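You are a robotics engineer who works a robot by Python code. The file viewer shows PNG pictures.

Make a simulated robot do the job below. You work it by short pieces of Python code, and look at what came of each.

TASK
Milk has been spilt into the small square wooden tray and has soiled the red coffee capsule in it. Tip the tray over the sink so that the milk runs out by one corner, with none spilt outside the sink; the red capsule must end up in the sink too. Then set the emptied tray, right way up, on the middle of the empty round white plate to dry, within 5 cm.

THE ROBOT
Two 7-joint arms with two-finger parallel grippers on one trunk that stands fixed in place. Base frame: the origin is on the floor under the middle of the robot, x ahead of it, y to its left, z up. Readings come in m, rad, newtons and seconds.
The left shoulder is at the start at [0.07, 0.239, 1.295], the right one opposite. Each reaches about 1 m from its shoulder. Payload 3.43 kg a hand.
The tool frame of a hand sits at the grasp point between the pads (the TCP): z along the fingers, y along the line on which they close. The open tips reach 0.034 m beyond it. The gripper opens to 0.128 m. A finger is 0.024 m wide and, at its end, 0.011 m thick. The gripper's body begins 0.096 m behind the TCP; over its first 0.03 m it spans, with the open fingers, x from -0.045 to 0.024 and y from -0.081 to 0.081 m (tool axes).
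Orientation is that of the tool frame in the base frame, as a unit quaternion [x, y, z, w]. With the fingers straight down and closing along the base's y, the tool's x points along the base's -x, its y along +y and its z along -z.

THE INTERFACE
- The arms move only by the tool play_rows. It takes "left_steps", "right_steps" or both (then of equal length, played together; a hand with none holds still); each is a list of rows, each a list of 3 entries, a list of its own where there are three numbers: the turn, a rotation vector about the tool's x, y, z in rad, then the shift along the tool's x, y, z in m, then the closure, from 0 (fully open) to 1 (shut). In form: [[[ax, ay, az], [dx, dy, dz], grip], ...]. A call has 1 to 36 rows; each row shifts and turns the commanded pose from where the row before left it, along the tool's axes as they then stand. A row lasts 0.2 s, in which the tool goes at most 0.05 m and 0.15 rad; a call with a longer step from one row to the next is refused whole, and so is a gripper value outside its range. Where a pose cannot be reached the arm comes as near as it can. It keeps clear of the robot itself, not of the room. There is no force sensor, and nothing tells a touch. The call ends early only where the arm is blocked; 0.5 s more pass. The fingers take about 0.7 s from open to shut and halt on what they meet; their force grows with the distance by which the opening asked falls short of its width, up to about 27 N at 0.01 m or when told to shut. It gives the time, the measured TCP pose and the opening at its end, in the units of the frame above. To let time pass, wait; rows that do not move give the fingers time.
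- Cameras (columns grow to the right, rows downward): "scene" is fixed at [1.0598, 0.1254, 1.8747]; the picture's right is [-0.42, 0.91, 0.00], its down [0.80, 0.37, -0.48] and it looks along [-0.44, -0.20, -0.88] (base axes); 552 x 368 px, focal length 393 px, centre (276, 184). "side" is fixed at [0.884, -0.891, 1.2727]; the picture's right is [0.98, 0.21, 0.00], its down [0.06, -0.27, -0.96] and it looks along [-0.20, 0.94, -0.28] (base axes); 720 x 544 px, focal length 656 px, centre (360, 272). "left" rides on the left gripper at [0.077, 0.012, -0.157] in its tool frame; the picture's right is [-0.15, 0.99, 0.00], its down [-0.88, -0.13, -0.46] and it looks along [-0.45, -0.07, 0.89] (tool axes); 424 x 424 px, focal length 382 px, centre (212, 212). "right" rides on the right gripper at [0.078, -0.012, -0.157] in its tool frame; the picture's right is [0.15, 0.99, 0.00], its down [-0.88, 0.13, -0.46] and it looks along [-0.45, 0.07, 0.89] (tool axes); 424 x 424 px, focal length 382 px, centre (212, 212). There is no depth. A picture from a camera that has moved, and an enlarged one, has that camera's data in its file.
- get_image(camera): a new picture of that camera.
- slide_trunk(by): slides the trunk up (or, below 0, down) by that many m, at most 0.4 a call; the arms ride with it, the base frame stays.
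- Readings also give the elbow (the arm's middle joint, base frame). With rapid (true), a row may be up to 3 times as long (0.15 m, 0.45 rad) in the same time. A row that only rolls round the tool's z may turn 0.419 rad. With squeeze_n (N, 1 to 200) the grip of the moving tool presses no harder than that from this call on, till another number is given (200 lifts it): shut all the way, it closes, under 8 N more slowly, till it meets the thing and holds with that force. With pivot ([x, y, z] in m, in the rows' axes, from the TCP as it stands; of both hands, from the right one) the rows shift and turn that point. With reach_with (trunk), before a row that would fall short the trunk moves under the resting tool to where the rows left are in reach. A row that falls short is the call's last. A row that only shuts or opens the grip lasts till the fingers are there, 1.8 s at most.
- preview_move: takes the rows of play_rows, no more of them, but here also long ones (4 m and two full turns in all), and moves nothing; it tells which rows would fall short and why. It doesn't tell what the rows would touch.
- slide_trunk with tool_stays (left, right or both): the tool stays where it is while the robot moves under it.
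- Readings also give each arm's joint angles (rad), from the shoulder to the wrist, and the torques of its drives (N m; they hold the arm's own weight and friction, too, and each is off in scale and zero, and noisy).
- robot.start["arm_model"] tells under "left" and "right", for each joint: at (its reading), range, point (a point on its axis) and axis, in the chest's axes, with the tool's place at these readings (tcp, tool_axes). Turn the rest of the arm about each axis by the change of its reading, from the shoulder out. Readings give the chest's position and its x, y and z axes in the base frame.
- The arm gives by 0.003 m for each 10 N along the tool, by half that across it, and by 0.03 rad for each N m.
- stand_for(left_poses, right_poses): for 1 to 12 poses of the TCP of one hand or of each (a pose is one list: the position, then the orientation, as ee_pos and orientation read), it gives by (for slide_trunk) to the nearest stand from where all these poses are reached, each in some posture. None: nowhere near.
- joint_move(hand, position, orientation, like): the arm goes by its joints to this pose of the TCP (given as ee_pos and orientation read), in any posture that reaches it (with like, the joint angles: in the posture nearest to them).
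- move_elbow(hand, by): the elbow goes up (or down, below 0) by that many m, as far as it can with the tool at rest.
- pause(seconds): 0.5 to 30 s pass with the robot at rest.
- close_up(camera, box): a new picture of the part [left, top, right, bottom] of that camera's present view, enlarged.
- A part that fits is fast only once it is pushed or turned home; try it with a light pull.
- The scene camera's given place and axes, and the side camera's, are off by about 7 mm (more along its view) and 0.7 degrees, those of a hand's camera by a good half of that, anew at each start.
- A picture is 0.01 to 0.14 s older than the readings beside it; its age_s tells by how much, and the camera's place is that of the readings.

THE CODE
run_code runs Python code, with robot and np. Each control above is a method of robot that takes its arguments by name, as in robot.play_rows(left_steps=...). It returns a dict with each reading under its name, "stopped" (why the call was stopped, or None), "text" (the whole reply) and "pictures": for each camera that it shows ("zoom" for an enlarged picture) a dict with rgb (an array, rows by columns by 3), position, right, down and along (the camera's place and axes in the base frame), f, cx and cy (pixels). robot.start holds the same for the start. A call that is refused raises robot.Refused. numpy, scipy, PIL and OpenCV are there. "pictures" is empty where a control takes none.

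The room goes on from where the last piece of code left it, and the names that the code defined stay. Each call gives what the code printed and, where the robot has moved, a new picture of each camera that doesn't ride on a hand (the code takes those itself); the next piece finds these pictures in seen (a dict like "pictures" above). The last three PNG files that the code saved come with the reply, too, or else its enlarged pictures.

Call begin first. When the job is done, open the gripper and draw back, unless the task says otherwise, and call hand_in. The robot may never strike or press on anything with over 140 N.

Request:
begin()

```text
The code runs in /workdir/runs/start0.
t: 0.0
left_ee_pos: [0.691, 0.2247, 1.1893]
left_orientation: [-0.001, 1.0, 0.0, 0.001]
left_gripper_width: 0.1278
left_joint angles: [1.847, 0.581, -1.677, 1.4, -1.354, 1.653, -2.325]
left_joint torques: [20.44, 0.85, 7.6, -0.45, -0.13, 0.11, 0.24]
left_elbow: [0.432, 0.4474, 1.3942]
right_ee_pos: [0.4037, -0.1786, 1.2534]
right_orientation: [0.001, 1.0, 0.0, -0.001]
right_gripper_width: 0.1279
right_joint angles: [2.147, 0.764, -1.616, 2.279, -1.028, 1.573, -1.635]
right_joint torques: [25.79, -3.39, 6.93, -4.83, 0.2, -0.03, 0.22]
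right_elbow: [0.35, -0.5122, 1.4769]
trunk travel left (down, up): [-0.775, 0.165]
chest position: [0.0041, -0.0005, 1.2936]
chest axes: [[1.0, 0.0, -0.0042], [0.0, 1.0, 0.0001], [0.0042, -0.0001, 1.0]]
at 0 s; pictures: scene, side
```

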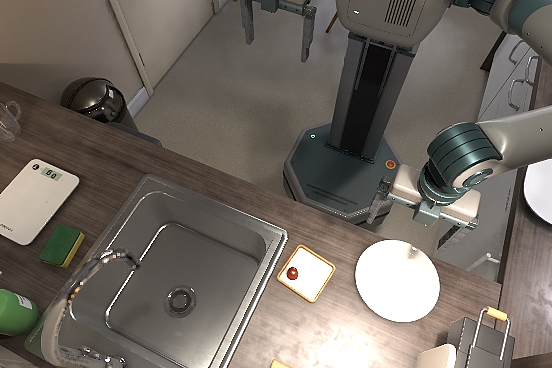

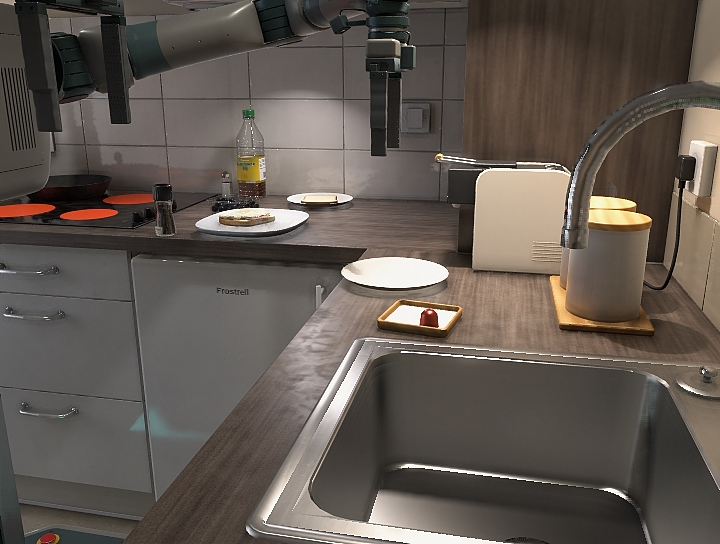

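```python
import numpy as np
from PIL import Image
print(robot.start.keys())
print(robot.start['arm_model'])
for k,p in robot.start['pictures'].items():
    print(k,{a:b for a,b in p.items() if a!='rgb'})
r=robot.close_up(camera='scene',box=[260,225,352,317]); z1=r['pictures']['zoom']
Image.fromarray(z1['rgb']).save('z1.png')
r=robot.close_up(camera='side',box=[360,265,480,355]); z2=r['pictures']['zoom']
Image.fromarray(z2['rgb']).save('z2.png')
r=robot.get_image(camera='left'); L0=r['pictures']['left']
Image.fromarray(L0['rgb']).save('l.png')
print(r['text'])
for p in (z1,z2,L0): print({a:b for a,b in p.items() if a!='rgb'},p['rgb'].shape)
```

```text
dict_keys(['stopped', 'text', 't', 'left_ee_pos', 'left_orientation', 'left_gripper_width', 'left_joint angles', 'left_joint torques', 'left_elbow', 'right_ee_pos', 'right_orientation', 'right_gripper_width', 'right_joint angles', 'right_joint torques', 'right_elbow', 'trunk travel left (down, up)', 'chest position', 'chest axes', 'pictures', 'arm_model'])
{'left': {'at': [1.84586, 0.58067, -1.67761, 1.39923, -1.35472, 1.6523, -2.32513], 'range': [[-1.15192, 2.96706], [-0.40143, 2.56563], [-2.56563, 2.56563], [0.03491, 2.51327], [-2.86234, 2.86234], [-2.00713, 2.00713], [-3.00197, 3.00197]], 'point': [[0.0646, 0.1634, 0.0006], [0.0646, 0.2395, 0.0006], [0.1679, 0.3101, 0.0302], [0.427, 0.4474, 0.1008], [0.5233, 0.3916, 0.1173], [0.6796, 0.2255, 0.1371], [0.68, 0.2255, 0.0821]], 'axis': [[0.0, -1.0, 0.0001], [-0.2755, 0.0001, 0.9613], [-0.8037, -0.5486, -0.2303], [0.2178, 0.089, -0.9719], [-0.6828, 0.7255, -0.0865], [0.7279, 0.6857, 0.0054], [-0.0075, 0.0001, 1.0]], 'slides': [False, False, False, False, False, False, False], 'tcp': [0.6814, 0.2255, -0.0989], 'tool_axes': [[-1.0, -0.0012, -0.0075], [-0.0012, 1.0, -0.0001],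 [0.0075, -0.0001, -1.0]]}, 'right': {'at': [2.14745, 0.76428, -1.61617, 2.2794, -1.028, 1.57184, -1.63572], 'range': [[-1.15192, 2.96706], [-0.40143, 2.56563], [-2.56563, 2.56563], [0.03491, 2.51327], [-2.86234, 2.86234], [-2.00713, 2.00713], [-3.00197, 3.00197]], 'point': [[0.0646, -0.1632, 0.0006], [0.0646, -0.2393, 0.0007], [0.1422, -0.3283, 0.0516], [0.3428, -0.5123, 0.1815], [0.3776, -0.4066, 0.1987], [0.3925, -0.1782, 0.199], [0.3929, -0.1782, 0.144]], 'axis': [[0.0, -1.0, 0.0001], [0.5487, -0.0001, -0.836], [0.6035, -0.692, 0.3961], [-0.5218, 0.0329, 0.8524], [0.065, 0.9979, 0.0013], [-0.9979, 0.065, -0.0074], [0.0074, -0.0002, -1.0]], 'slides': [False, False, False, False, False, False, False], 'tcp': [0.3942, -0.1782, -0.037], 'tool_axes': [[-1.0, 0.0001, -0.0074], [0.0001, 1.0, -0.0002], [0.0074, -0.0002, -1.0]]}}
scene {'position': array([1.0598, 0.1254, 1.8747]), 'right': array([-0.4185,  0.9082,  0.    ]), 'down': array([ 0.7969,  0.3672, -0.4798]), 'along': array([-0.4357, -0.2008, -0.8774]), 'f': 392.9, 'cx': 276.0, 'cy': 184.0, 'age_s': 0.022}
right {'position': array([ 0.3265, -0.1891,  1.4116]), 'right': array([-1.460e-01,  9.892e-01,  4.000e-04]), 'down': array([0.8808, 0.1298, 0.4555]), 'along': array([ 0.4505,  0.0669, -0.8902]), 'f': 382.0, 'cx': 212.0, 'cy': 212.0, 'age_s': 0.043}
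left {'position': array([0.6153, 0.2368, 1.3465]), 'right': array([1.438e-01, 9.896e-01, 1.000e-04]), 'down': array([ 0.881 , -0.1281,  0.4556]), 'along': array([ 0.4508, -0.0654, -0.8902]), 'f': 382.0, 'cx': 212.0, 'cy': 212.0, 'age_s': 0.048}
side {'position': array([ 0.884 , -0.891 ,  1.2727]), 'right': array([0.9783, 0.2074, 0.    ]), 'down': array([ 0.0575, -0.2711, -0.9608]), 'along': array([-0.1993,  0.9399, -0.2771]), 'f': 655.9, 'cx': 360.0, 'cy': 272.0, 'age_s': 0.03}
taken
{'position': array([1.0598, 0.1254, 1.8747]), 'right': array([-0.4185,  0.9082,  0.    ]), 'down': array([ 0.7969,  0.3672, -0.4798]), 'along': array([-0.4357, -0.2008, -0.8774]), 'f': 1571.7, 'cx': 156.0, 'cy': -164.0, 'age_s': 0.022} (368, 552, 3)
{'position': array([ 0.884 , -0.891 ,  1.2727]), 'right': array([0.9783, 0.2074, 0.    ]), 'down': array([ 0.0575, -0.2711, -0.9608]), 'along': array([-0.1993,  0.9399, -0.2771]), 'f': 3935.4, 'cx': 0.0, 'cy': 44.0, 'age_s': 0.03} (544, 720, 3)
{'position': array([0.6153, 0.2368, 1.3465]), 'right': array([1.438e-01, 9.896e-01, 1.000e-04]), 'down': array([ 0.881 , -0.1281,  0.4556]), 'along': array([ 0.4508, -0.0654, -0.8902]), 'f': 382.0, 'cx': 212.0, 'cy': 212.0, 'age_s': 0.048} (424, 424, 3)
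at 0 s; pictures: z1.png, z2.png, l.png
```

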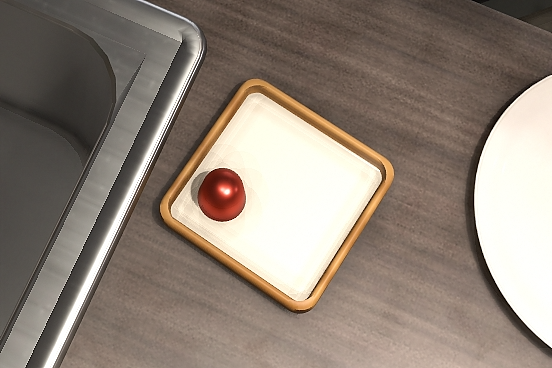

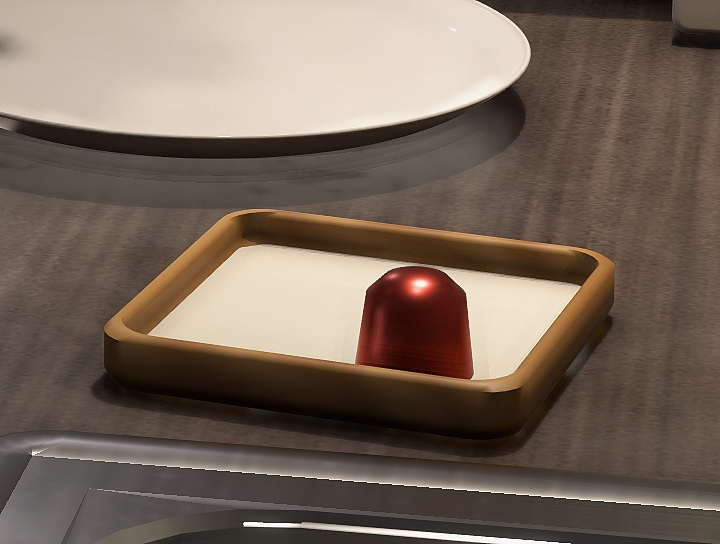

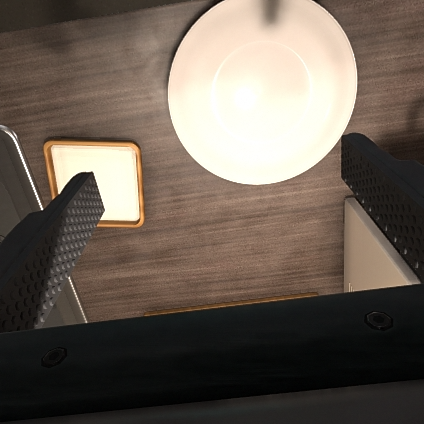

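```python
from scipy.spatial.transform import Rotation as Rot
np.set_printoptions(precision=4,suppress=True,linewidth=160)
def ray(p,u,v):
    d=np.array(p['along'])+np.array(p['right'])*(u-p['cx'])/p['f']+np.array(p['down'])*(v-p['cy'])/p['f']
    return np.array(p['position']),d/np.linalg.norm(d)
def onz(p,u,v,z):
    o,d=ray(p,u,v); return o+d*(z-o[2])/d[2]
def tri(*obs):
    A=np.zeros((3,3));b=np.zeros(3);rs=[]
    for p,u,v in obs:
        o,d=ray(p,u,v);M=np.eye(3)-np.outer(d,d);A+=M;b+=M@o;rs.append((o,M))
    x=np.linalg.solve(A,b)
    return x,[round(float(np.linalg.norm(M@(x-o))),4) for o,M in rs]
def proj(p,X):
    d=np.array(X)-p['position'];z=d@p['along']
    return np.array([p['cx']+p['f']*(d@p['right'])/z,p['cy']+p['f']*(d@p['down'])/z])
S0=robot.start['pictures']['scene'];D0=robot.start['pictures']['side']
for n,a,b,c in [('A',(254,83),(115,327),(48,142)),('B',(390,168),(245,213),(137,145)),('C',(302,307),(603,259),(141,223)),('D',(165,211),(507,386),None)]:
    print(n,tri((z1,*a),(z2,*b)))
    if c: print(n,tri((z1,*a),(z2,*b),(L0,*c)),tri((z2,*b),(L0,*c)))
print('caps',tri((z1,224,186),(z2,416,270)))
r=robot.close_up(camera='left',box=[30,120,170,260]); z3=r['pictures']['zoom']
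Image.fromarray(z3['rgb']).save('z3.png')
Image.fromarray(S0['rgb']).resize((1380,920),Image.LANCZOS).save('s.png')
R0=robot.get_image(camera='right')['pictures']['right']
Image.fromarray(R0['rgb']).save('r.png')
```

```text
A (array([0.7202, 0.0389, 0.9241]), [0.0036, 0.0036])
A (array([0.7181, 0.0369, 0.924 ]), [0.0059, 0.0021, 0.0048]) (array([0.7155, 0.0356, 0.9261]), [0.0019, 0.0019])
B (array([0.7375, 0.137 , 0.9243]), [0.0021, 0.0021])
B (array([0.7357, 0.1355, 0.9237]), [0.004, 0.0017, 0.0041]) (array([0.7338, 0.1341, 0.9253]), [0.0021, 0.0021])
C (array([0.8377, 0.1195, 0.924 ]), [0.0026, 0.0026])
C (array([0.8359, 0.1173, 0.9234]), [0.0047, 0.0021, 0.0044]) (array([0.8335, 0.1154, 0.9251]), [0.002, 0.002])
D (array([0.8199, 0.0218, 0.9232]), [0.002, 0.002])
caps (array([0.7948, 0.0497, 0.9416]), [0.0029, 0.0029])
at 0 s; pictures: z3.png, s.png, r.png
```

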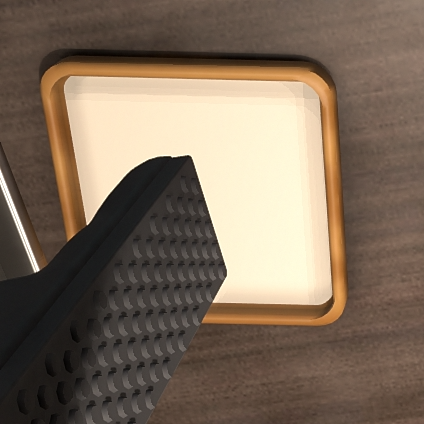

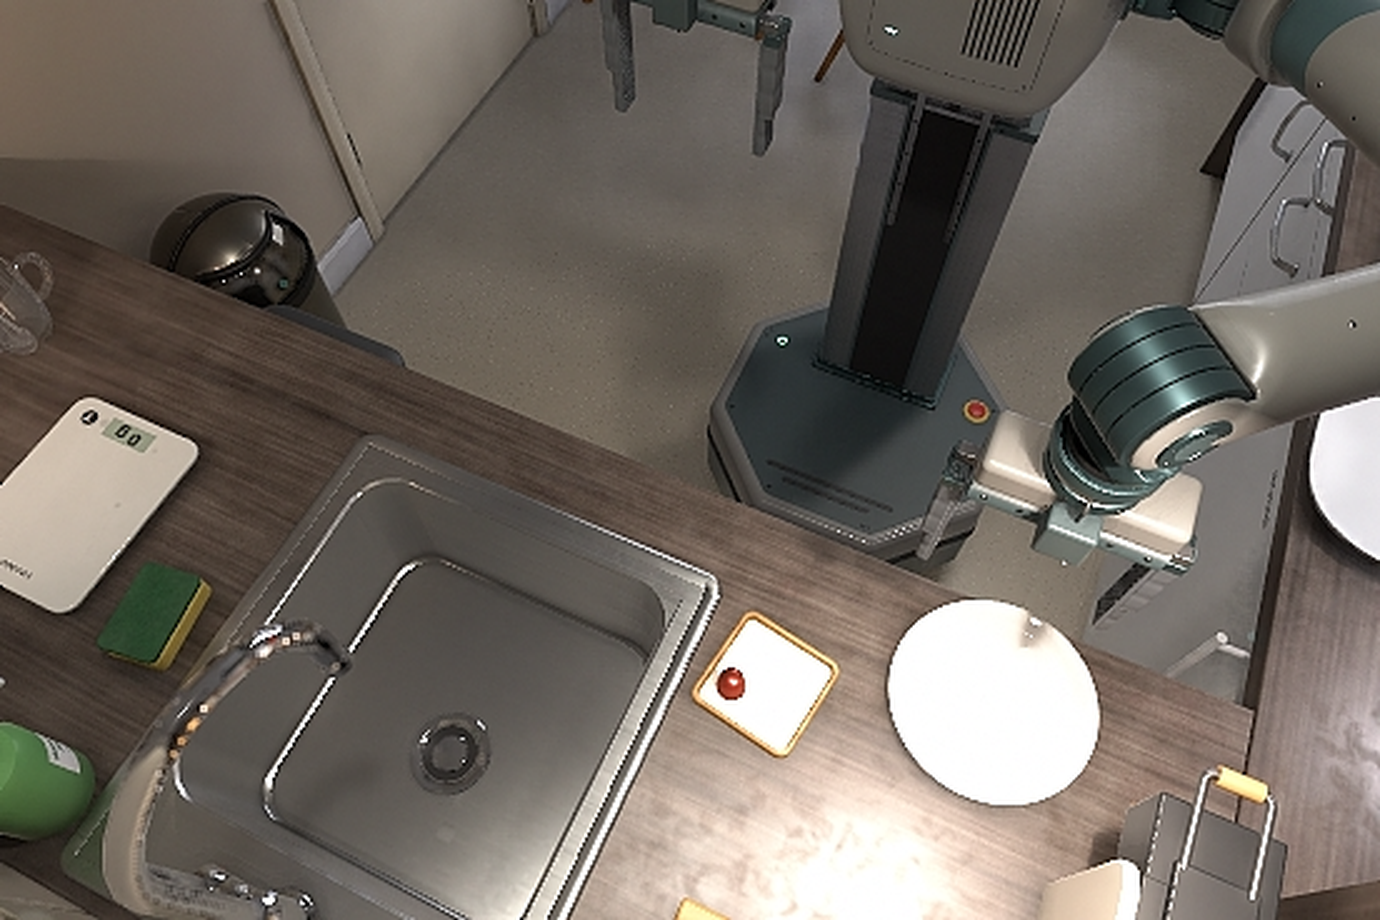

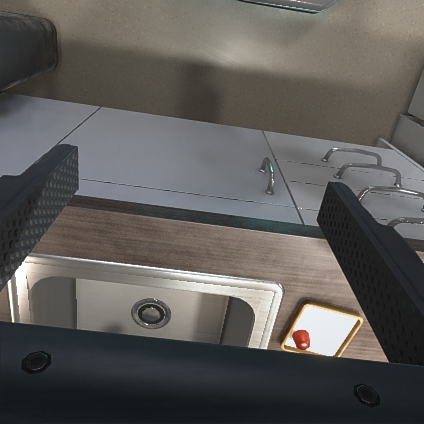

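```python
r=robot.close_up(camera='side',box=[325,225,465,331]); z4=r['pictures']['zoom']
Image.fromarray(z4['rgb']).save('z4.png')
r=robot.close_up(camera='scene',box=[335,230,465,330]); z5=r['pictures']['zoom']
Image.fromarray(z5['rgb']).save('z5.png')
Image.fromarray(D0['rgb']).resize((1440,1088),Image.LANCZOS).save('d.png')
print('tap tip',tri((S0,137,266),(D0,574,246)))
print('sink corner',tri((S0,286,232),(D0,357,339)),tri((S0,286,232),(D0,357,339),(R0,283,285)))
print('sink corner2',tri((S0,147,174),(D0,248,532)))
print('drain',tri((S0,180,301),(R0,151,313)))
for uv in [(147,174),(286,232),(222,366),(160,192),(266,243),(72,318),(25,343),(205,366)]:
    print(uv,onz(S0,*uv,0.91))
for uv in [(0,82),(250,187),(500,284)]:
    print('edge',uv,onz(S0,*uv,0.905))
```

```text
tap tip (array([ 0.9635, -0.2205,  1.1151]), [0.002, 0.002])
sink corner (array([ 0.6963, -0.0119,  0.9096]), [0.0034, 0.0034]) (array([ 0.6966, -0.0141,  0.9095]), [0.0039, 0.0037, 0.0026])
sink corner2 (array([ 0.6971, -0.4464,  0.9041]), [0.005, 0.005])
drain (array([ 0.9528, -0.2337,  0.7263]), [0.0062, 0.0062])
(147, 174) [ 0.7046 -0.4414  0.91  ]
(286, 232) [ 0.7001 -0.0115  0.91  ]
(222, 366) [ 1.0519 -0.011   0.91  ]
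(160, 192) [ 0.738  -0.3764  0.91  ]
(266, 243) [ 0.7495 -0.0461  0.91  ]
(72, 318) [ 1.1093 -0.3816  0.91  ]
(25, 343) [ 1.1986 -0.4439  0.91  ]
(205, 366) [ 1.0678 -0.0455  0.91  ]
edge (0, 82) [ 0.6108 -1.0778  0.905 ]
edge (250, 187) [ 0.6174 -0.1587  0.905 ]
edge (500, 284) [0.6024 0.5236 0.905 ]
at 0 s; pictures: z4.png, z5.png, d.png
```

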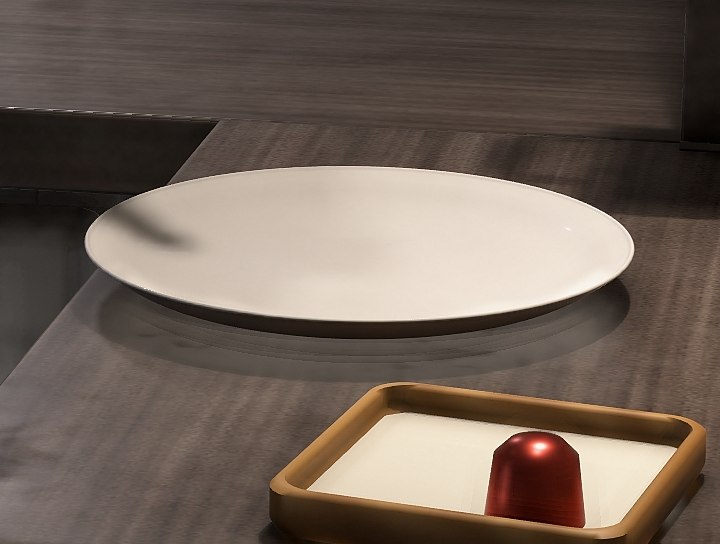

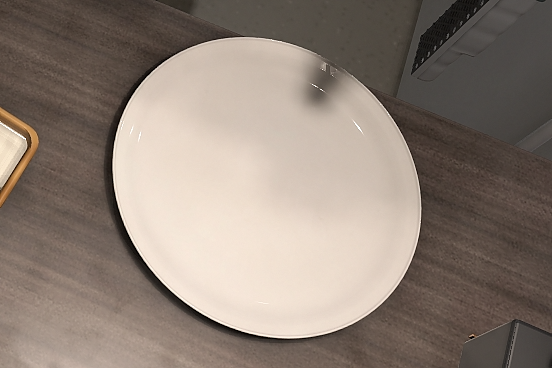

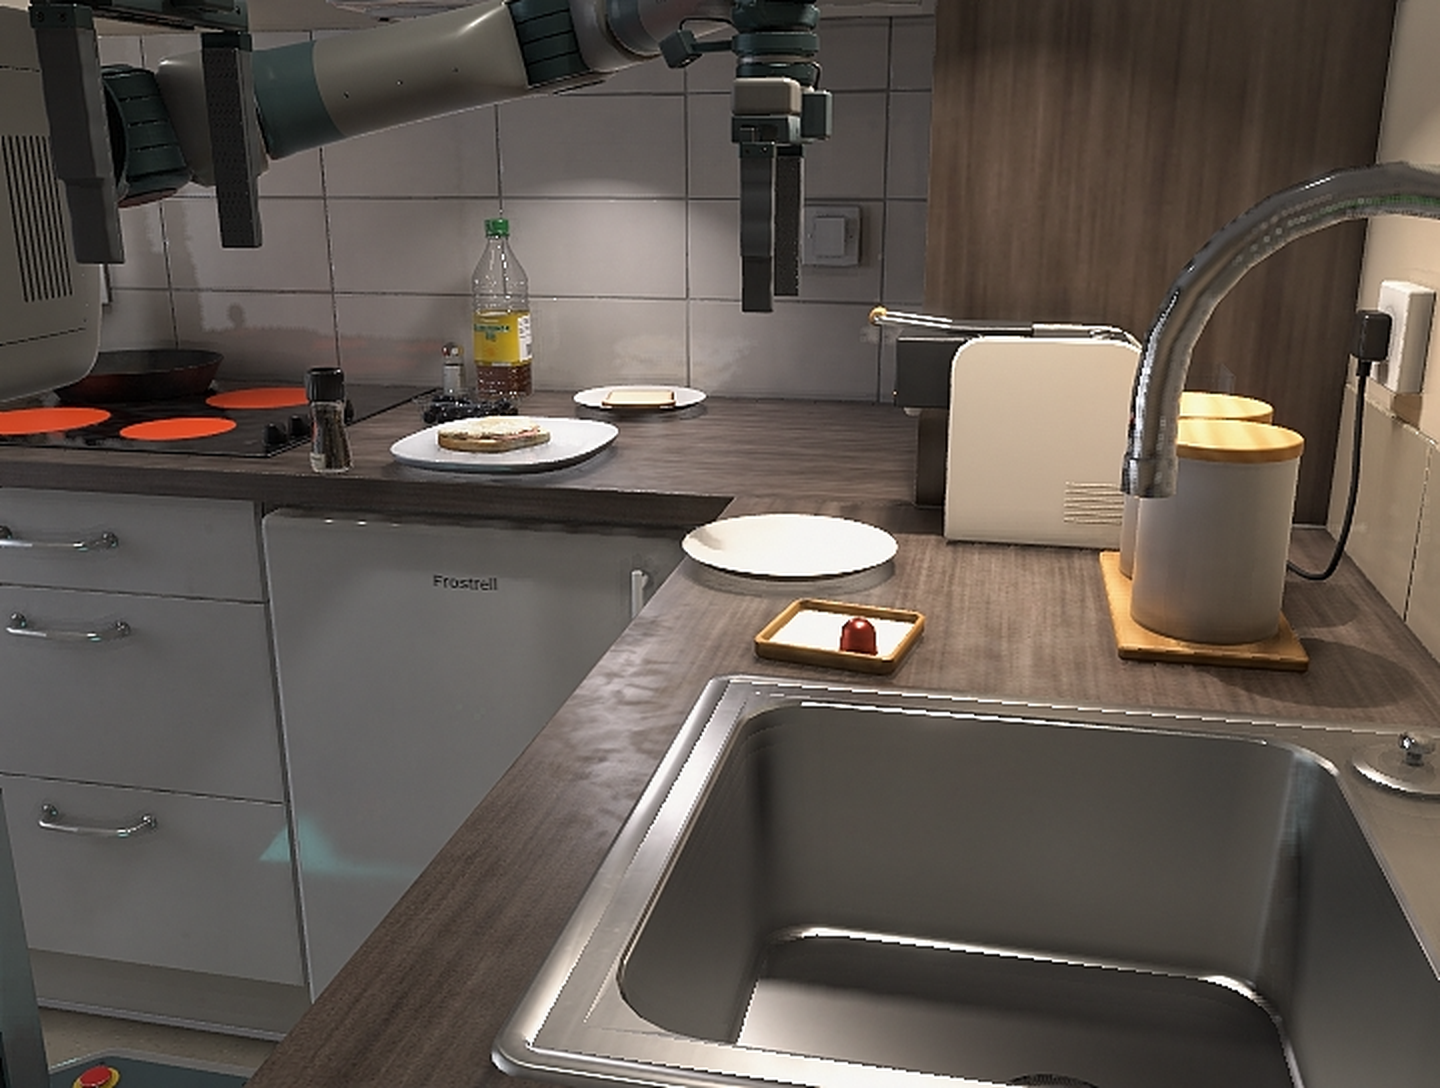

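```python
from scipy.optimize import least_squares
pts=[(z4,[(85,243),(360,166),(634,248),(380,321),(200,306),(550,298),(190,181),(540,187)]),
     (z5,[(113,165),(245,37),(421,215),(295,338),(150,72),(160,282),(390,295),(375,97)]),
     (L0,[(168,85),(260,184),(357,85),(190,153),(330,155),(335,20),(198,18)])]
def res(q,sel):
    out=[]
    for i in sel:
        p,l=pts[i]
        for u,v in l:
            X=onz(p,u,v,q[2]); out.append(np.hypot(X[0]-q[0],X[1]-q[1])-q[3])
    return out
for sel in [(0,1,2),(0,1),(0,2),(1,2)]:
    s=least_squares(res,[0.7,0.3,0.92,0.1],args=(sel,)); print(sel,s.x,np.std(s.fun))
print('counter corner',tri((z4,219,120),(S0,501,284)))
AM=robot.start['arm_model']
def fk(hand,q,chest=np.array([0.0041,-0.0005,1.2936]),full=False):
    m=AM[hand];R=np.eye(3);t=np.zeros(3);P=[]
    for i in range(7):
        p=np.array(m['point'][i]);P.append(R@p+t)
        Ri=Rot.from_rotvec(np.array(m['axis'][i])/np.linalg.norm(m['axis'][i])*(q[i]-m['at'][i])).as_matrix()
        t=R@(p-Ri@p)+t;R=R@Ri
    C=np.array(robot.start['chest axes']).T
    pos=chest+C@(R@np.array(m['tcp'])+t);Rt=C@R@np.array(m['tool_axes']).T
    if full: return pos,Rt,[chest+C@x for x in P]
    return pos,Rt
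def ik(hand,pos,R,q0,dz=0,w=0.01):
    rg=np.array(AM[hand]['range']);ch=np.array([0.0041,-0.0005,1.2936+dz])
    def f(q):
        p,Rt=fk(hand,q,ch)
        return np.r_[p-pos,0.3*Rot.from_matrix(Rt@R.T).as_rotvec(),w*(q-q0)]
    s=least_squares(f,np.clip(q0,rg[:,0]+0.021,rg[:,1]-0.021),bounds=(rg[:,0]+0.02,rg[:,1]-0.02))
    return s.x,np.linalg.norm(s.fun[:6])
print(fk('left',np.array(robot.start['left_joint angles'])))
print(fk('right',np.array(robot.start['right_joint angles'])))
```

```text
(0, 1, 2) [0.7025 0.2819 0.9323 0.1002] 0.0032478481822961424
(0, 1) [0.7038 0.2846 0.9317 0.1006] 0.0022852639847050905
(0, 2) [0.7003 0.2786 0.9332 0.1001] 0.00195930301810346
(1, 2) [0.7018 0.2832 0.9209 0.1017] 0.002864551357463719
counter corner (array([0.603 , 0.5231, 0.9119]), [0.0015, 0.0015])
(array([0.6848, 0.2249, 1.1927]), array([[-1.    , -0.0007,  0.0037],
       [-0.0007,  1.    , -0.0004],
       [-0.0037, -0.0004, -1.    ]]))
(array([ 0.3982, -0.1788,  1.2549]), array([[-1.    ,  0.0009,  0.0028],
       [ 0.0009,  1.    , -0.0011],
       [-0.0028, -0.0011, -1.    ]]))
at 0 s; pictures: none, as the robot has not moved
```

```python
def Rgrasp(h,p,top=True):
    h,p=np.radians(h),np.radians(p)
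    z=np.array([np.cos(h)*np.cos(p),np.sin(h)*np.cos(p),-np.sin(p)])
    x=np.array([np.cos(h)*np.sin(p),np.sin(h)*np.sin(p),np.cos(p)])
    if not top:x=-x
    return np.c_[x,np.cross(z,x),z]
Rz=lambda a:Rot.from_euler('z',a,degrees=True).as_matrix()
def tilt(az,th):
    ax=np.array([-np.sin(np.radians(az)),np.cos(np.radians(az)),0])
    return Rot.from_rotvec(ax*np.radians(th)).as_matrix()
rng=np.random.default_rng(0)
for hand in ['left','right']:
  rg=np.array(AM[hand]['range'])
  for top in [True,False]:
    for p in [40,55]:
      R=Rgrasp(-10,p,top);P=np.array([0.775,0.078,0.935])
      q0=np.array(robot.start[hand+'_joint angles'])
      best=[]
      for k in range(6):
        qq=q0.copy()
        if k: qq[4:]=rng.uniform(rg[4:,0],rg[4:,1])
        for it in range(2): qq,e=ik(hand,P,R,qq,w=0.003)
        if e<0.002: best.append((np.linalg.norm(qq-q0),qq))
      best.sort(key=lambda a:a[0])
      print(hand,top,p,[b[1].round(2) for b in best[:1]+best[-1:]])
```

```text
left True 40 [array([ 1.17,  0.46, -1.53,  1.61,  0.38, -1.05, -1.87]), array([ 1.6 ,  0.34, -2.21,  1.61, -2.71,  0.84,  1.86])]
left True 55 [array([ 0.87,  0.26, -0.85,  1.48, -2.7 ,  1.41,  0.62]), array([ 0.63, -0.31,  0.04,  1.48, -0.21, -1.5 ,  2.98])]
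left False 40 [array([ 1.25,  0.46, -1.65,  1.61, -2.75,  1.01, -1.78]), array([ 1.77,  0.17, -2.55,  1.61,  0.38, -0.72,  2.25])]
left False 55 [array([ 1.39,  0.41, -1.73,  1.48, -2.3 ,  1.01, -1.98]), array([ 1.48,  0.38, -1.89,  1.48,  0.9 , -0.93,  1.25])]
right True 40 [array([ 1.05, -0.04, -1.32,  1.22,  0.13, -1.44, -1.75]), array([ 1.58, -0.16, -2.25,  1.22, -2.31,  1.11,  2.02])]
right True 55 [array([ 1.69, -0.22, -2.4 ,  1.1 ,  1.37, -0.86, -1.39]), array([ 0.79, -0.35, -0.47,  1.11,  2.84,  1.49,  0.72])]
right False 40 [array([ 1.52, -0.11, -2.13,  1.22, -2.39,  1.17, -1.19]), array([ 0.77, -0.19, -0.8 ,  1.22,  2.84,  1.4 , -2.15])]
right False 55 [array([ 1.56, -0.11, -2.09,  1.11, -2.03,  1.07, -1.47]), array([ 1.68, -0.2 , -2.36,  1.11,  1.34, -0.88,  1.75])]
at 0 s; pictures: none, as the robot has not moved
```

```python
def path(p,top,sgn,yaw0,yaw1,thmax=115,lip=(0.86,-0.2,0.95),pyaw=-10):
    Rg=Rgrasp(0,p,top); g=np.array([-0.012,0,0.008]) # TCP in tray frame (origin rim centre)
    c=np.array([0.05,sgn*0.05,0]);out=[]
    def add(Rt,o): out.append((o+Rt@g,Rt@Rg))
    o0=np.array([0.776,0.077,0.924])
    add(Rz(-10),o0);add(Rz(-10),o0+[0,0,0.04])
    o1=np.array(lip)-Rz(yaw0)@c
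    for s in np.linspace(0,1,6)[1:]: add(Rz(-10+(yaw0+10)*s),(o0+[0,0,0.04])*(1-s)+o1*s)
    for s in np.linspace(0,1,13)[1:]:
        Rt=Rz(yaw0+(yaw1-yaw0)*s)@tilt(45*sgn,thmax*s); add(Rt,np.array(lip)-Rt@c)
    return out
def track(hand,P,q,dz=0):
    Q=[];E=[]
    for pos,R in P:
        q,e=ik(hand,pos,R,q,dz,w=0.004);Q.append(q);E.append(e)
    return np.array(Q),np.array(E)
for hand,top,q0 in [('left',True,[1.6,0.34,-2.0,1.61,-2.4,0.9,1.4]),('left',True,[1.17,0.46,-1.53,1.61,0.38,-1.05,-1.87]),('left',False,[1.39,0.41,-1.73,1.48,-2.3,1.01,-1.98]),('right',True,[1.58,-0.16,-2.25,1.22,-2.31,1.11,2.02]),('right',False,[1.56,-0.11,-2.09,1.11,-2.03,1.07,-1.47])]:
  rg=np.array(AM[hand]['range'])
  for p in [45]:
    for sgn,y0,y1 in [(-1,-10,-10),(-1,-10,-50),(-1,-20,-80),(1,-10,40)]:
        Q,E=track(hand,path(p,top,sgn,y0,y1),np.array(q0))
        print(hand,top,p,sgn,y0,y1,'err',E.max().round(4),'margin',np.minimum(Q-rg[:,0],rg[:,1]-Q).min(0).round(2),'step',np.abs(np.diff(Q,axis=0)).max().round(2),Q[-1].round(2))
```

```text
left True 45 -1 -10 -10 err 0.3091 margin [1.42 0.02 0.59 0.44 0.07 0.02 1.44] step 0.27 [ 1.33 -0.38 -1.59  0.65 -2.8   1.99 -0.32]
left True 45 -1 -10 -50 err 0.1841 margin [1.42 0.02 0.59 0.39 0.02 0.32 1.44] step 0.35 [ 1.35 -0.38 -1.82  0.78 -2.84  1.69 -0.47]
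left True 45 -1 -20 -80 err 0.0827 margin [1.42 0.02 0.57 0.33 0.02 0.58 1.44] step 0.37 [ 1.38 -0.38 -1.99  0.83 -2.84  1.43 -0.48]
left True 45 1 -10 40 err 0.0143 margin [1.42 0.02 0.59 0.14 0.29 1.01 1.44] step 0.3 [ 1.07 -0.05 -0.9   0.6  -0.98  0.62  0.94]
left True 45 -1 -10 -10 err 0.3228 margin [1.49 0.02 0.64 0.44 1.93 0.05 0.02] step 0.25 [ 1.48 -0.38 -1.93  0.75  0.93 -1.96 -2.98]
left True 45 -1 -10 -50 err 0.23 margin [1.41 0.02 0.31 0.39 1.88 0.39 0.02] step 0.32 [ 1.55 -0.38 -2.26  1.02  0.76 -1.62 -2.98]
left True 45 -1 -20 -80 err 0.1447 margin [1.31 0.02 0.1  0.48 1.33 0.66 0.02] step 0.6 [ 1.6  -0.38 -2.46  1.12  0.54 -1.35 -2.98]
left True 45 1 -10 40 err 0.0143 margin [1.53 0.02 1.03 0.14 0.7  0.82 0.78] step 0.3 [ 1.07 -0.05 -0.9   0.6   2.16 -0.62 -2.2 ]
left False 45 -1 -10 -10 err 0.3227 margin [1.49 0.02 0.64 0.44 0.25 0.05 0.02] step 0.25 [ 1.48 -0.38 -1.93  0.75 -2.21  1.96 -2.98]
left False 45 -1 -10 -50 err 0.23 margin [1.41 0.02 0.31 0.39 0.25 0.38 0.02] step 0.32 [ 1.55 -0.38 -2.26  1.02 -2.39  1.62 -2.98]
left False 45 -1 -20 -80 err 0.1447 margin [1.31 0.02 0.1  0.48 0.25 0.66 0.02] step 0.48 [ 1.6  -0.38 -2.46  1.12 -2.6   1.35 -2.98]
left False 45 1 -10 40 err 0.0143 margin [1.53 0.02 0.86 0.14 0.25 0.89 0.78] step 0.3 [ 1.07 -0.05 -0.9   0.6  -0.98  0.62 -2.2 ]
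right True 45 -1 -10 -10 err 0.0972 margin [1.24 0.26 0.27 0.14 0.51 0.42 1.05] step 0.44 [ 1.26  0.34 -1.2   0.17 -0.54  1.59  0.58]
right True 45 -1 -10 -50 err 0.0 margin [1.25 0.26 0.27 0.91 0.51 0.89 1.05] step 0.2 [ 1.    0.64 -1.04  0.94 -0.54  0.73  0.84]
right True 45 -1 -20 -80 err 0.0002 margin [1.29 0.26 0.3  1.   0.18 0.89 0.11] step 0.32 [ 0.71  0.65 -0.78  1.51 -2.68  0.29  2.89]
right True 45 1 -10 40 err 0.012 margin [1.14 0.06 0.02 0.14 0.4  0.5  1.02] step 0.35 [ 1.3  -0.34 -2.55  0.17 -2.14  1.51 -0.48]
right False 45 -1 -10 -10 err 0.0973 margin [1.28 0.28 0.34 0.14 0.49 0.42 0.22] step 0.44 [ 1.26  0.34 -1.16  0.17 -0.58  1.59 -2.56]
right False 45 -1 -10 -50 err 0.0 margin [1.29 0.28 0.34 0.91 0.49 0.85 0.72] step 0.2 [ 0.99  0.63 -1.    0.94 -0.59  0.74 -2.28]
right False 45 -1 -20 -80 err 0.0001 margin [1.33 0.28 0.37 1.   0.2  0.85 1.7 ] step 0.31 [ 0.7   0.64 -0.77  1.51 -2.66  0.29 -0.28]
right False 45 1 -10 40 err 0.0898 margin [1.17 0.26 0.02 0.74 0.4  0.35 0.02] step 0.32 [ 1.6  -0.14 -2.55  1.04 -2.13  1.66 -2.98]
at 0 s; pictures: none, as the robot has not moved
```

```python
# rough tap polyline from side view, in plane y=-0.225
def ony(p,u,v,y):
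    o,d=ray(p,u,v); return o+d*(y-o[1])/d[1]
tap=np.array([ony(D0,u/2,v/2,-0.222) for u,v in [(1148,495),(1155,380),(1190,290),(1260,225),(1340,195),(1420,188)]])
print(tap)
def hand_pts(pos,R,top):
    L=[[x,y,z] for x in(-0.045,0.03) for y in(-0.085,0,0.085) for z in(-0.096,-0.126,-0.16)]+[[x,y,z] for x in(-0.012,0.012) for y in(-0.07,0.07) for z in(0.034,0,-0.05)]+[[0.095,0,-0.157],[0.095,0,-0.18]]+[[x,y,-0.236] for x in(-0.055,0.055) for y in (-0.055,0.055)]
    return pos+np.array(L)@R.T
for hand,top,q0 in [('right',True,[1.58,-0.16,-2.25,1.22,-2.31,1.11,2.02]),('right',False,[1.56,-0.11,-2.09,1.11,-2.03,1.07,-1.47])]:
  rg=np.array(AM[hand]['range'])
  for p in [40,50]:
   for dz in [0,-0.12]:
    for sgn,y0,y1 in [(-1,-10,-45)]:
        P=path(p,top,sgn,y0,y1,lip=(0.85,-0.2,0.94))
        Q,E=track(hand,P,np.array(q0),dz)
        H=np.array([hand_pts(a,b,top) for a,b in P])
        dt=np.min(np.linalg.norm(H.reshape(-1,1,3)-tap,axis=2))
        print(hand,top,p,dz,'err',E.max().round(4),'margin',np.minimum(Q-rg[:,0],rg[:,1]-Q).min(0).round(2),'tap',dt.round(3),'low',H[7:,:,2].min().round(3),Q[0].round(2),Q[-1].round(2))
        for py in [0,20,40]:
            Pp=[(np.array([0.776,0.077,0.97])*(1-s)+s*np.array([0.695,0.279,0.94]),Rgrasp(-10+(py+10)*s,p,top)) for s in np.linspace(0,1,6)]
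            Q2,E2=track(hand,Pp,Q[1],dz); print('    plate',py,E2.max().round(4),Q2[-1].round(2))
```

```text
[[ 0.9614 -0.222   1.1141]
 [ 0.9597 -0.222   1.172 ]
 [ 0.9719 -0.222   1.2156]
 [ 1.0001 -0.222   1.2461]
 [ 1.0333 -0.222   1.2598]
 [ 1.0668 -0.222   1.263 ]]
right True 40 0 err 0.0001 margin [1.24 0.25 0.22 0.91 0.35 0.85 0.92] tap 0.082 low 0.92 [ 1.58 -0.15 -2.25  1.26 -2.32  1.13  2.05] [ 1.04  0.65 -1.11  0.94 -0.56  0.75  0.87]
    plate 0 0.0055 [ 1.16 -0.38 -1.6   0.98 -2.84  1.35  1.53]
    plate 20 0.0 [ 1.57 -0.37 -2.22  1.16 -2.39  0.86  1.82]
    plate 40 0.0 [ 1.6  -0.27 -2.27  1.23 -2.52  0.54  1.7 ]
right True 40 -0.12 err 0.0 margin [1.09 0.3  0.31 0.86 0.53 0.8  1.04] tap 0.082 low 0.92 [ 1.78 -0.1  -2.15  1.39 -2.18  1.19  1.96] [ 1.22  0.76 -1.21  1.13 -0.63  0.68  1.13]
    plate 0 0.0006 [ 1.5  -0.38 -1.74  1.1  -2.45  1.41  1.63]
    plate 20 0.0 [ 1.77 -0.31 -2.08  1.3  -2.23  0.94  1.7 ]
    plate 40 0.0 [ 1.79 -0.2  -2.12  1.36 -2.26  0.61  1.48]
right True 50 0 err 0.0 margin [1.28 0.28 0.31 0.62 0.62 0.91 1.16] tap 0.082 low 0.918 [ 1.59 -0.12 -2.17  1.2  -2.12  1.06  1.84] [ 1.04  0.54 -1.04  0.65 -0.44  1.05  0.67]
    plate 0 0.0096 [ 1.23 -0.38 -1.59  0.93 -2.59  1.33  1.45]
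    plate 20 0.0 [ 1.55 -0.36 -2.13  1.06 -2.11  0.85  1.49]
    plate 40 0.0001 [ 1.58 -0.27 -2.15  1.13 -2.03  0.59  1.15]
right True 50 -0.12 err 0.0 margin [1.13 0.33 0.43 0.9  0.79 0.82 1.25] tap 0.082 low 0.918 [ 1.77 -0.07 -2.06  1.31 -1.99  1.16  1.75] [ 1.16  0.67 -1.09  0.94 -0.48  0.91  0.92]
    plate 0 0.0029 [ 1.49 -0.38 -1.61  1.01 -2.33  1.41  1.47]
    plate 20 0.0 [ 1.74 -0.31 -1.98  1.18 -1.97  0.97  1.4 ]
    plate 40 0.0 [ 1.72 -0.2  -1.96  1.24 -1.9   0.75  1.02]
right False 40 0 err 0.0001 margin [1.28 0.28 0.3  0.91 0.33 0.81 0.75] tap 0.082 low 0.92 [ 1.54 -0.13 -2.18  1.26 -2.37  1.17 -1.13] [ 1.02  0.65 -1.07  0.94 -0.61  0.76 -2.25]
    plate 0 0.0055 [ 1.16 -0.38 -1.6   0.98 -2.84  1.35 -1.61]
    plate 20 0.0 [ 1.53 -0.34 -2.16  1.16 -2.43  0.9  -1.38]
    plate 40 0.0 [ 1.57 -0.25 -2.21  1.23 -2.51  0.57 -1.52]
right False 40 -0.12 err 0.0001 margin [1.13 0.32 0.38 0.86 0.51 0.75 1.01] tap 0.082 low 0.92 [ 1.74 -0.08 -2.09  1.39 -2.22  1.24 -1.21] [ 1.2   0.75 -1.16  1.13 -0.68  0.69 -1.99]
    plate 0 0.0005 [ 1.5  -0.38 -1.73  1.1  -2.45  1.41 -1.51]
    plate 20 0.0 [ 1.73 -0.29 -2.03  1.3  -2.26  0.97 -1.48]
    plate 40 0.0 [ 1.75 -0.18 -2.06  1.36 -2.27  0.64 -1.72]
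right False 50 0 err 0.0 margin [1.3  0.29 0.37 0.62 0.6  0.88 0.55] tap 0.072 low 0.918 [ 1.56 -0.11 -2.13  1.2  -2.16  1.09 -1.32] [ 1.03  0.53 -1.01  0.65 -0.47  1.05 -2.46]
    plate 0 0.0095 [ 1.23 -0.38 -1.59  0.93 -2.59  1.33 -1.69]
    plate 20 0.0 [ 1.53 -0.35 -2.09  1.06 -2.14  0.88 -1.67]
    plate 40 0.0001 [ 1.56 -0.26 -2.11  1.12 -2.05  0.62 -2.01]
right False 50 -0.12 err 0.0 margin [1.14 0.34 0.46 0.9  0.77 0.8  0.79] tap 0.072 low 0.918 [ 1.75 -0.06 -2.04  1.31 -2.01  1.18 -1.4 ] [ 1.15  0.67 -1.06  0.94 -0.51  0.91 -2.21]
    plate 0 0.0029 [ 1.49 -0.38 -1.61  1.01 -2.33  1.42 -1.67]
    plate 20 0.0 [ 1.72 -0.3  -1.96  1.18 -1.99  0.98 -1.75]
    plate 40 0.0 [ 1.71 -0.19 -1.94  1.24 -1.91  0.76 -2.14]
at 0 s; pictures: none, as the robot has not moved
```

```python
from scipy.spatial.transform import Slerp
ST={'r':robot.start}
def pose(hand,r=None):
    r=r or ST['r']
    return np.array(r[hand+'_ee_pos']),Rot.from_quat(r[hand+'_orientation']).as_matrix()
def rows_from(p0,R0,poses,grip):
    rows=[]
    for i,(p,R) in enumerate(poses):
        g=grip[i] if hasattr(grip,'__len__') else grip
        rows.append([Rot.from_matrix(R0.T@R).as_rotvec().tolist(),(R0.T@(p-p0)).tolist(),float(g)]);p0,R0=p,R
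    return rows
def ease(s): return s*s*s*(10-15*s+6*s*s)
def line(p0,R0,p1,R1,n,smooth=True):
    w=Rot.from_matrix(R0.T@R1).as_rotvec();out=[]
    for i in range(1,n+1):
        s=i/n
        if smooth:s=0.5-0.5*np.cos(np.pi*s)
        out.append((p0+(np.array(p1)-p0)*s,R0@Rot.from_rotvec(w*s).as_matrix()))
    return out
def show(r,hand):
    p,R=pose(hand,r)
    print(hand,'t',r['t'],'pos',p,'z',R[:,2],'y',R[:,1],'w',r[hand+'_gripper_width'],'q',np.array(r[hand+'_joint angles']).round(2),'chest',np.array(r['chest position']),'stopped',r['stopped'])
def play(hand,rows,**kw):
    r=robot.play_rows(**{hand+'_steps':rows},**kw);ST['r']=r;show(r,hand);return r
def go(hand,p1,R1,grip,n=None,**kw):
    p0,R0=pose(hand)
    if n is None:
        n=int(max(4,np.ceil(np.linalg.norm(p1-p0)/0.022),np.ceil(Rot.from_matrix(R0.T@R1).magnitude()/0.075)))
    r=play(hand,rows_from(p0,R0,line(p0,R0,np.array(p1),R1,n),grip),**kw)
    p,R=pose(hand);print('  err',p-p1,np.degrees(Rot.from_matrix(R@R1.T).as_rotvec()))
    return r
def snap(cam,name=None,box=None):
    if box is None: p=robot.get_image(camera=cam)['pictures'][cam]
    else: p=robot.close_up(camera=cam,box=box)['pictures']['zoom']
    if name: Image.fromarray(p['rgb']).save(name)
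    return p
p0,R0_=pose('left')
pl=np.array([0.56,0.45,1.29]);Rl=Rz(-25)@Rgrasp(0,90,False)
print(robot.preview_move(left_steps=rows_from(p0,R0_,line(p0,R0_,pl,Rl,14),0))['text'])
go('left',pl,Rl,0,14)
print(ST['r']['text'])
L1=snap('left','l.png')
```

```text
every row is in reach
left t 4.1 pos [0.559  0.4517 1.2917] z [-0.0011  0.0043 -1.    ] y [0.4237 0.9058 0.0035] w 0.1278 q [ 2.04  1.07 -1.6   1.63 -1.32  1.94 -2.98] chest [0.0043 0.0005 1.2961] stopped None
  err [-0.001   0.0017  0.0017] [ 0.2486  0.0623 -0.07  ]
t: 4.1
left_ee_pos: [0.559, 0.4517, 1.2917]
left_orientation: [0.217, 0.976, 0.002, -0.001]
left_gripper_width: 0.1278
left_joint angles: [2.04, 1.068, -1.599, 1.627, -1.319, 1.937, -2.978]
left_joint torques: [14.95, -8.01, 7.09, -0.08, -0.22, 0.06, 0.23]
left_elbow: [0.2804, 0.6012, 1.4004]
right_ee_pos: [0.4043, -0.177, 1.2544]
right_orientation: [0.001, 1.0, 0.0, -0.001]
right_gripper_width: 0.1279
right_joint angles: [2.143, 0.763, -1.618, 2.279, -1.031, 1.569, -1.635]
right_joint torques: [26.25, -3.25, 6.94, -4.71, 0.21, -0.01, 0.23]
right_elbow: [0.3498, -0.5136, 1.4748]
left joints allow a turn about the tool's z of: [0.0, -6.109]
trunk travel left (down, up): [-0.775, 0.165]
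chest position: [0.0043, 0.0005, 1.2961]
chest axes: [[1.0, 0.0, -0.0035], [0.0, 1.0, -0.0007], [0.0035, 0.0007, 1.0]]
at 4 s; pictures: scene, side, l.png
```

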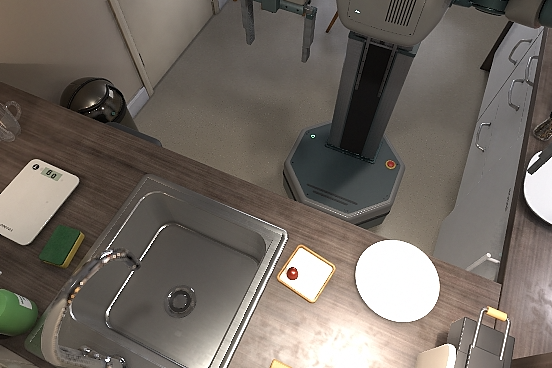

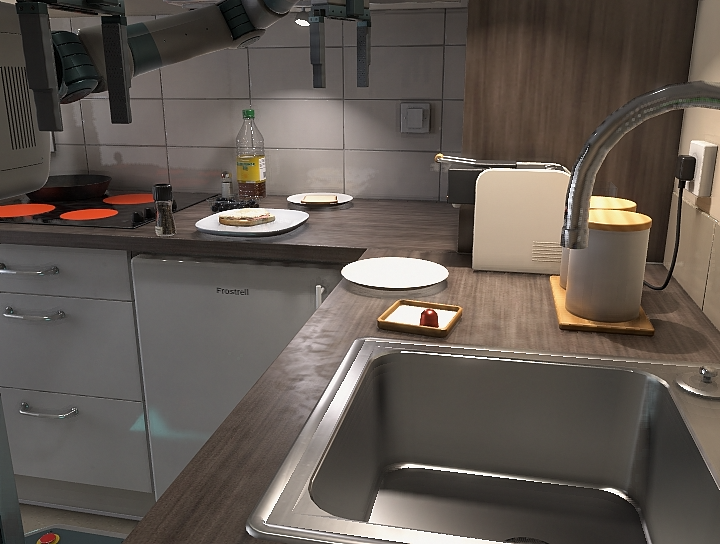

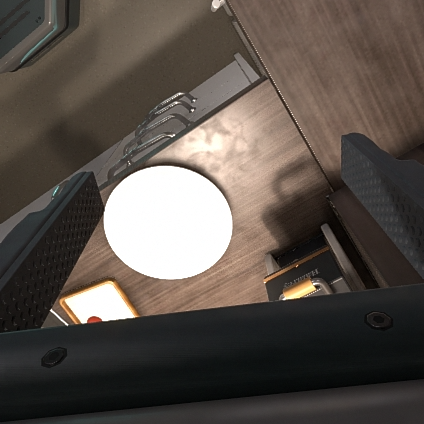

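```python
p0,R0_=pose('right')
p1=np.array([0.55,-0.12,1.22])
P=[]
for i in range(1,25):
    s=0.5-0.5*np.cos(np.pi*i/24)
    P.append((p0+(p1-p0)*s,R0_@Rot.from_rotvec([0,0,0*s]).as_matrix()))
go('right',p1,Rgrasp(0,90,False),0,10)
rows=[[[0,0,a],[0,0,0],0] for a in [0.1,0.2]+[0.28]*9+[0.2,0.1,np.pi-3.12]]
print(robot.preview_move(right_steps=rows)['text'])
r=play('right',rows)
PITCH=42
p0,R0_=pose('right')
p2=np.array([0.70,0.05,1.12]);R2=Rgrasp(-5,55,True)
print(robot.preview_move(right_steps=rows_from(p0,R0_,line(p0,R0_,p2,R2,16),0))['text'])
```

```text
right t 7.4 pos [ 0.549  -0.121   1.2213] z [-0.002 -0.002 -1.   ] y [ 0.002  1.    -0.002] w 0.1279 q [ 1.99  0.55 -1.69  1.86 -1.2   1.57 -1.86] chest [0.0046 0.0009 1.294 ] stopped None
  err [-0.001  -0.001   0.0013] [-0.1146  0.1146 -0.1146]
every row is in reach
right t 10.7 pos [ 0.548  -0.1213  1.2205] z [-0.002 -0.002 -1.   ] y [ 0.004 -1.     0.002] w 0.1279 q [ 2.32  0.45 -2.15  1.86 -0.97  1.24  1.1 ] chest [0.0042 0.0016 1.2947] stopped None
every row is in reach
at 11 s; pictures: scene, side
```

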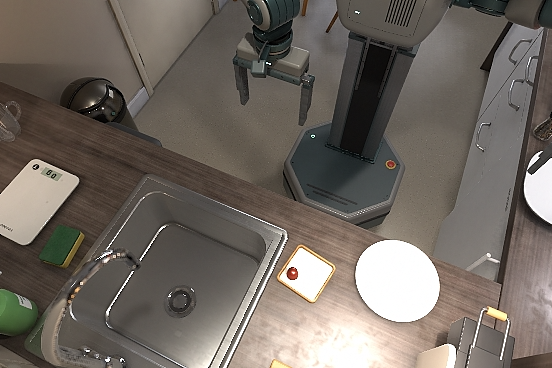

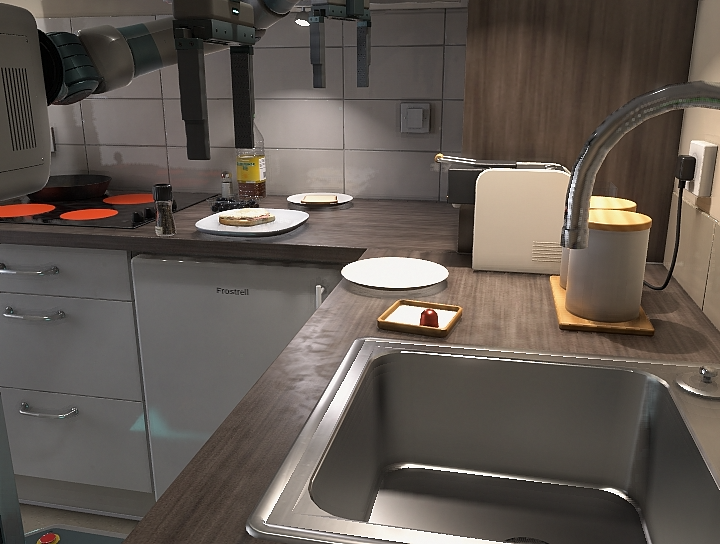

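```python
go('right',p2,R2,0,16)
r=robot.slide_trunk(by=-0.08,tool_stays='right');ST['r']=r;show(r,'right');show(r,'left');print(r['right_elbow'])
RA=snap('right','r.png')
```

```text
right t 14.4 pos [0.7014 0.0497 1.1205] z [ 0.5707 -0.0487 -0.8197] y [-0.0891 -0.996  -0.0029] w 0.1279 q [ 2.07  0.01 -2.19  1.64 -1.74  1.01  1.79] chest [0.0047 0.0034 1.2948] stopped None
  err [ 0.0014 -0.0003  0.0005] [ 0.1724  0.0449 -0.1141]
right t 16.4 pos [0.7014 0.0495 1.1208] z [ 0.5722 -0.0487 -0.8187] y [-0.0891 -0.996  -0.003 ] w 0.1279 q [ 2.17  0.04 -2.12  1.6  -1.61  1.07  1.65] chest [0.0054 0.002  1.2147] stopped None
left t 16.4 pos [0.56   0.4499 1.2126] z [-0.0011  0.0043 -1.    ] y [0.4237 0.9058 0.0035] w 0.1278 q [ 2.05  1.06 -1.6   1.63 -1.31  1.94 -2.97] chest [0.0054 0.002  1.2147] stopped None
[0.4323, -0.2305, 1.4428]
at 16 s; pictures: scene, side, r.png
```

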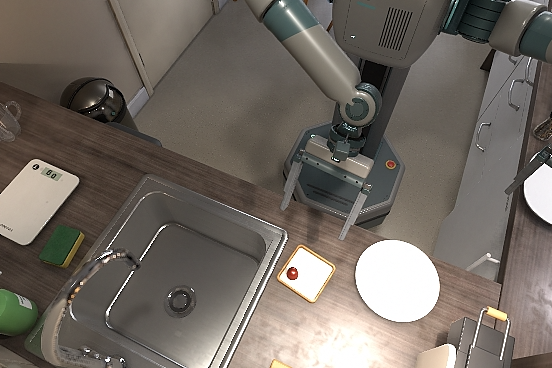

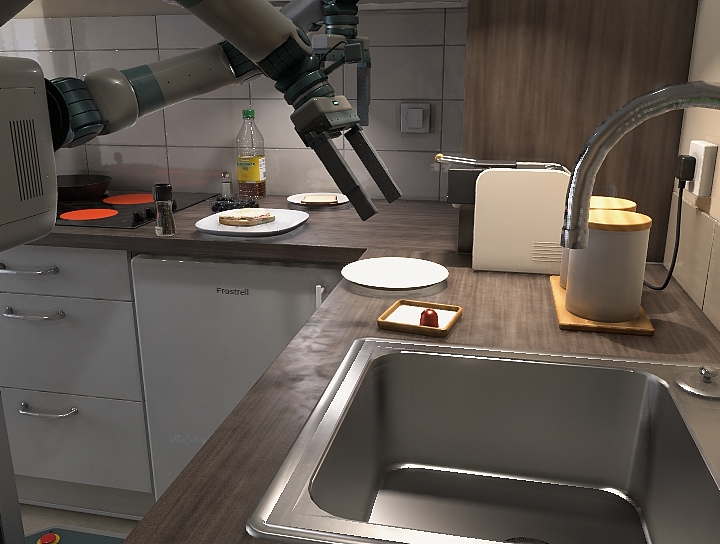

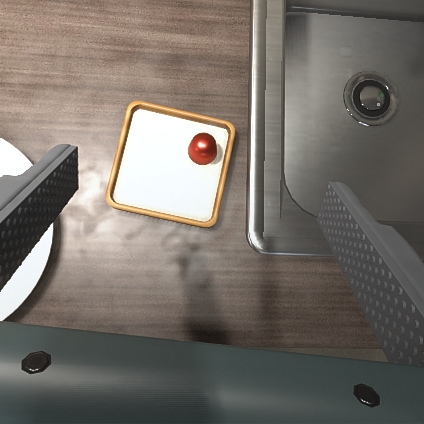

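```python
ZA=snap('right','za.png',[95,88,250,243])
go('right',np.array([0.745,0.083,1.02]),Rgrasp(-10,PITCH,True),0,14)
RB=snap('right','r.png')
ZS=snap('side','zs.png',[300,180,500,350])
```

```text
right t 19.5 pos [0.7436 0.0835 1.0189] z [ 0.7321 -0.1249 -0.6696] y [-0.1724 -0.985  -0.0047] w 0.1279 q [ 1.93 -0.1  -2.17  1.49 -2.03  1.17  1.98] chest [0.0056 0.0024 1.2143] stopped None
  err [-0.0014  0.0005 -0.0011] [ 0.2745 -0.0074  0.0728]
at 20 s; pictures: scene, side, za.png, r.png, zs.png
```

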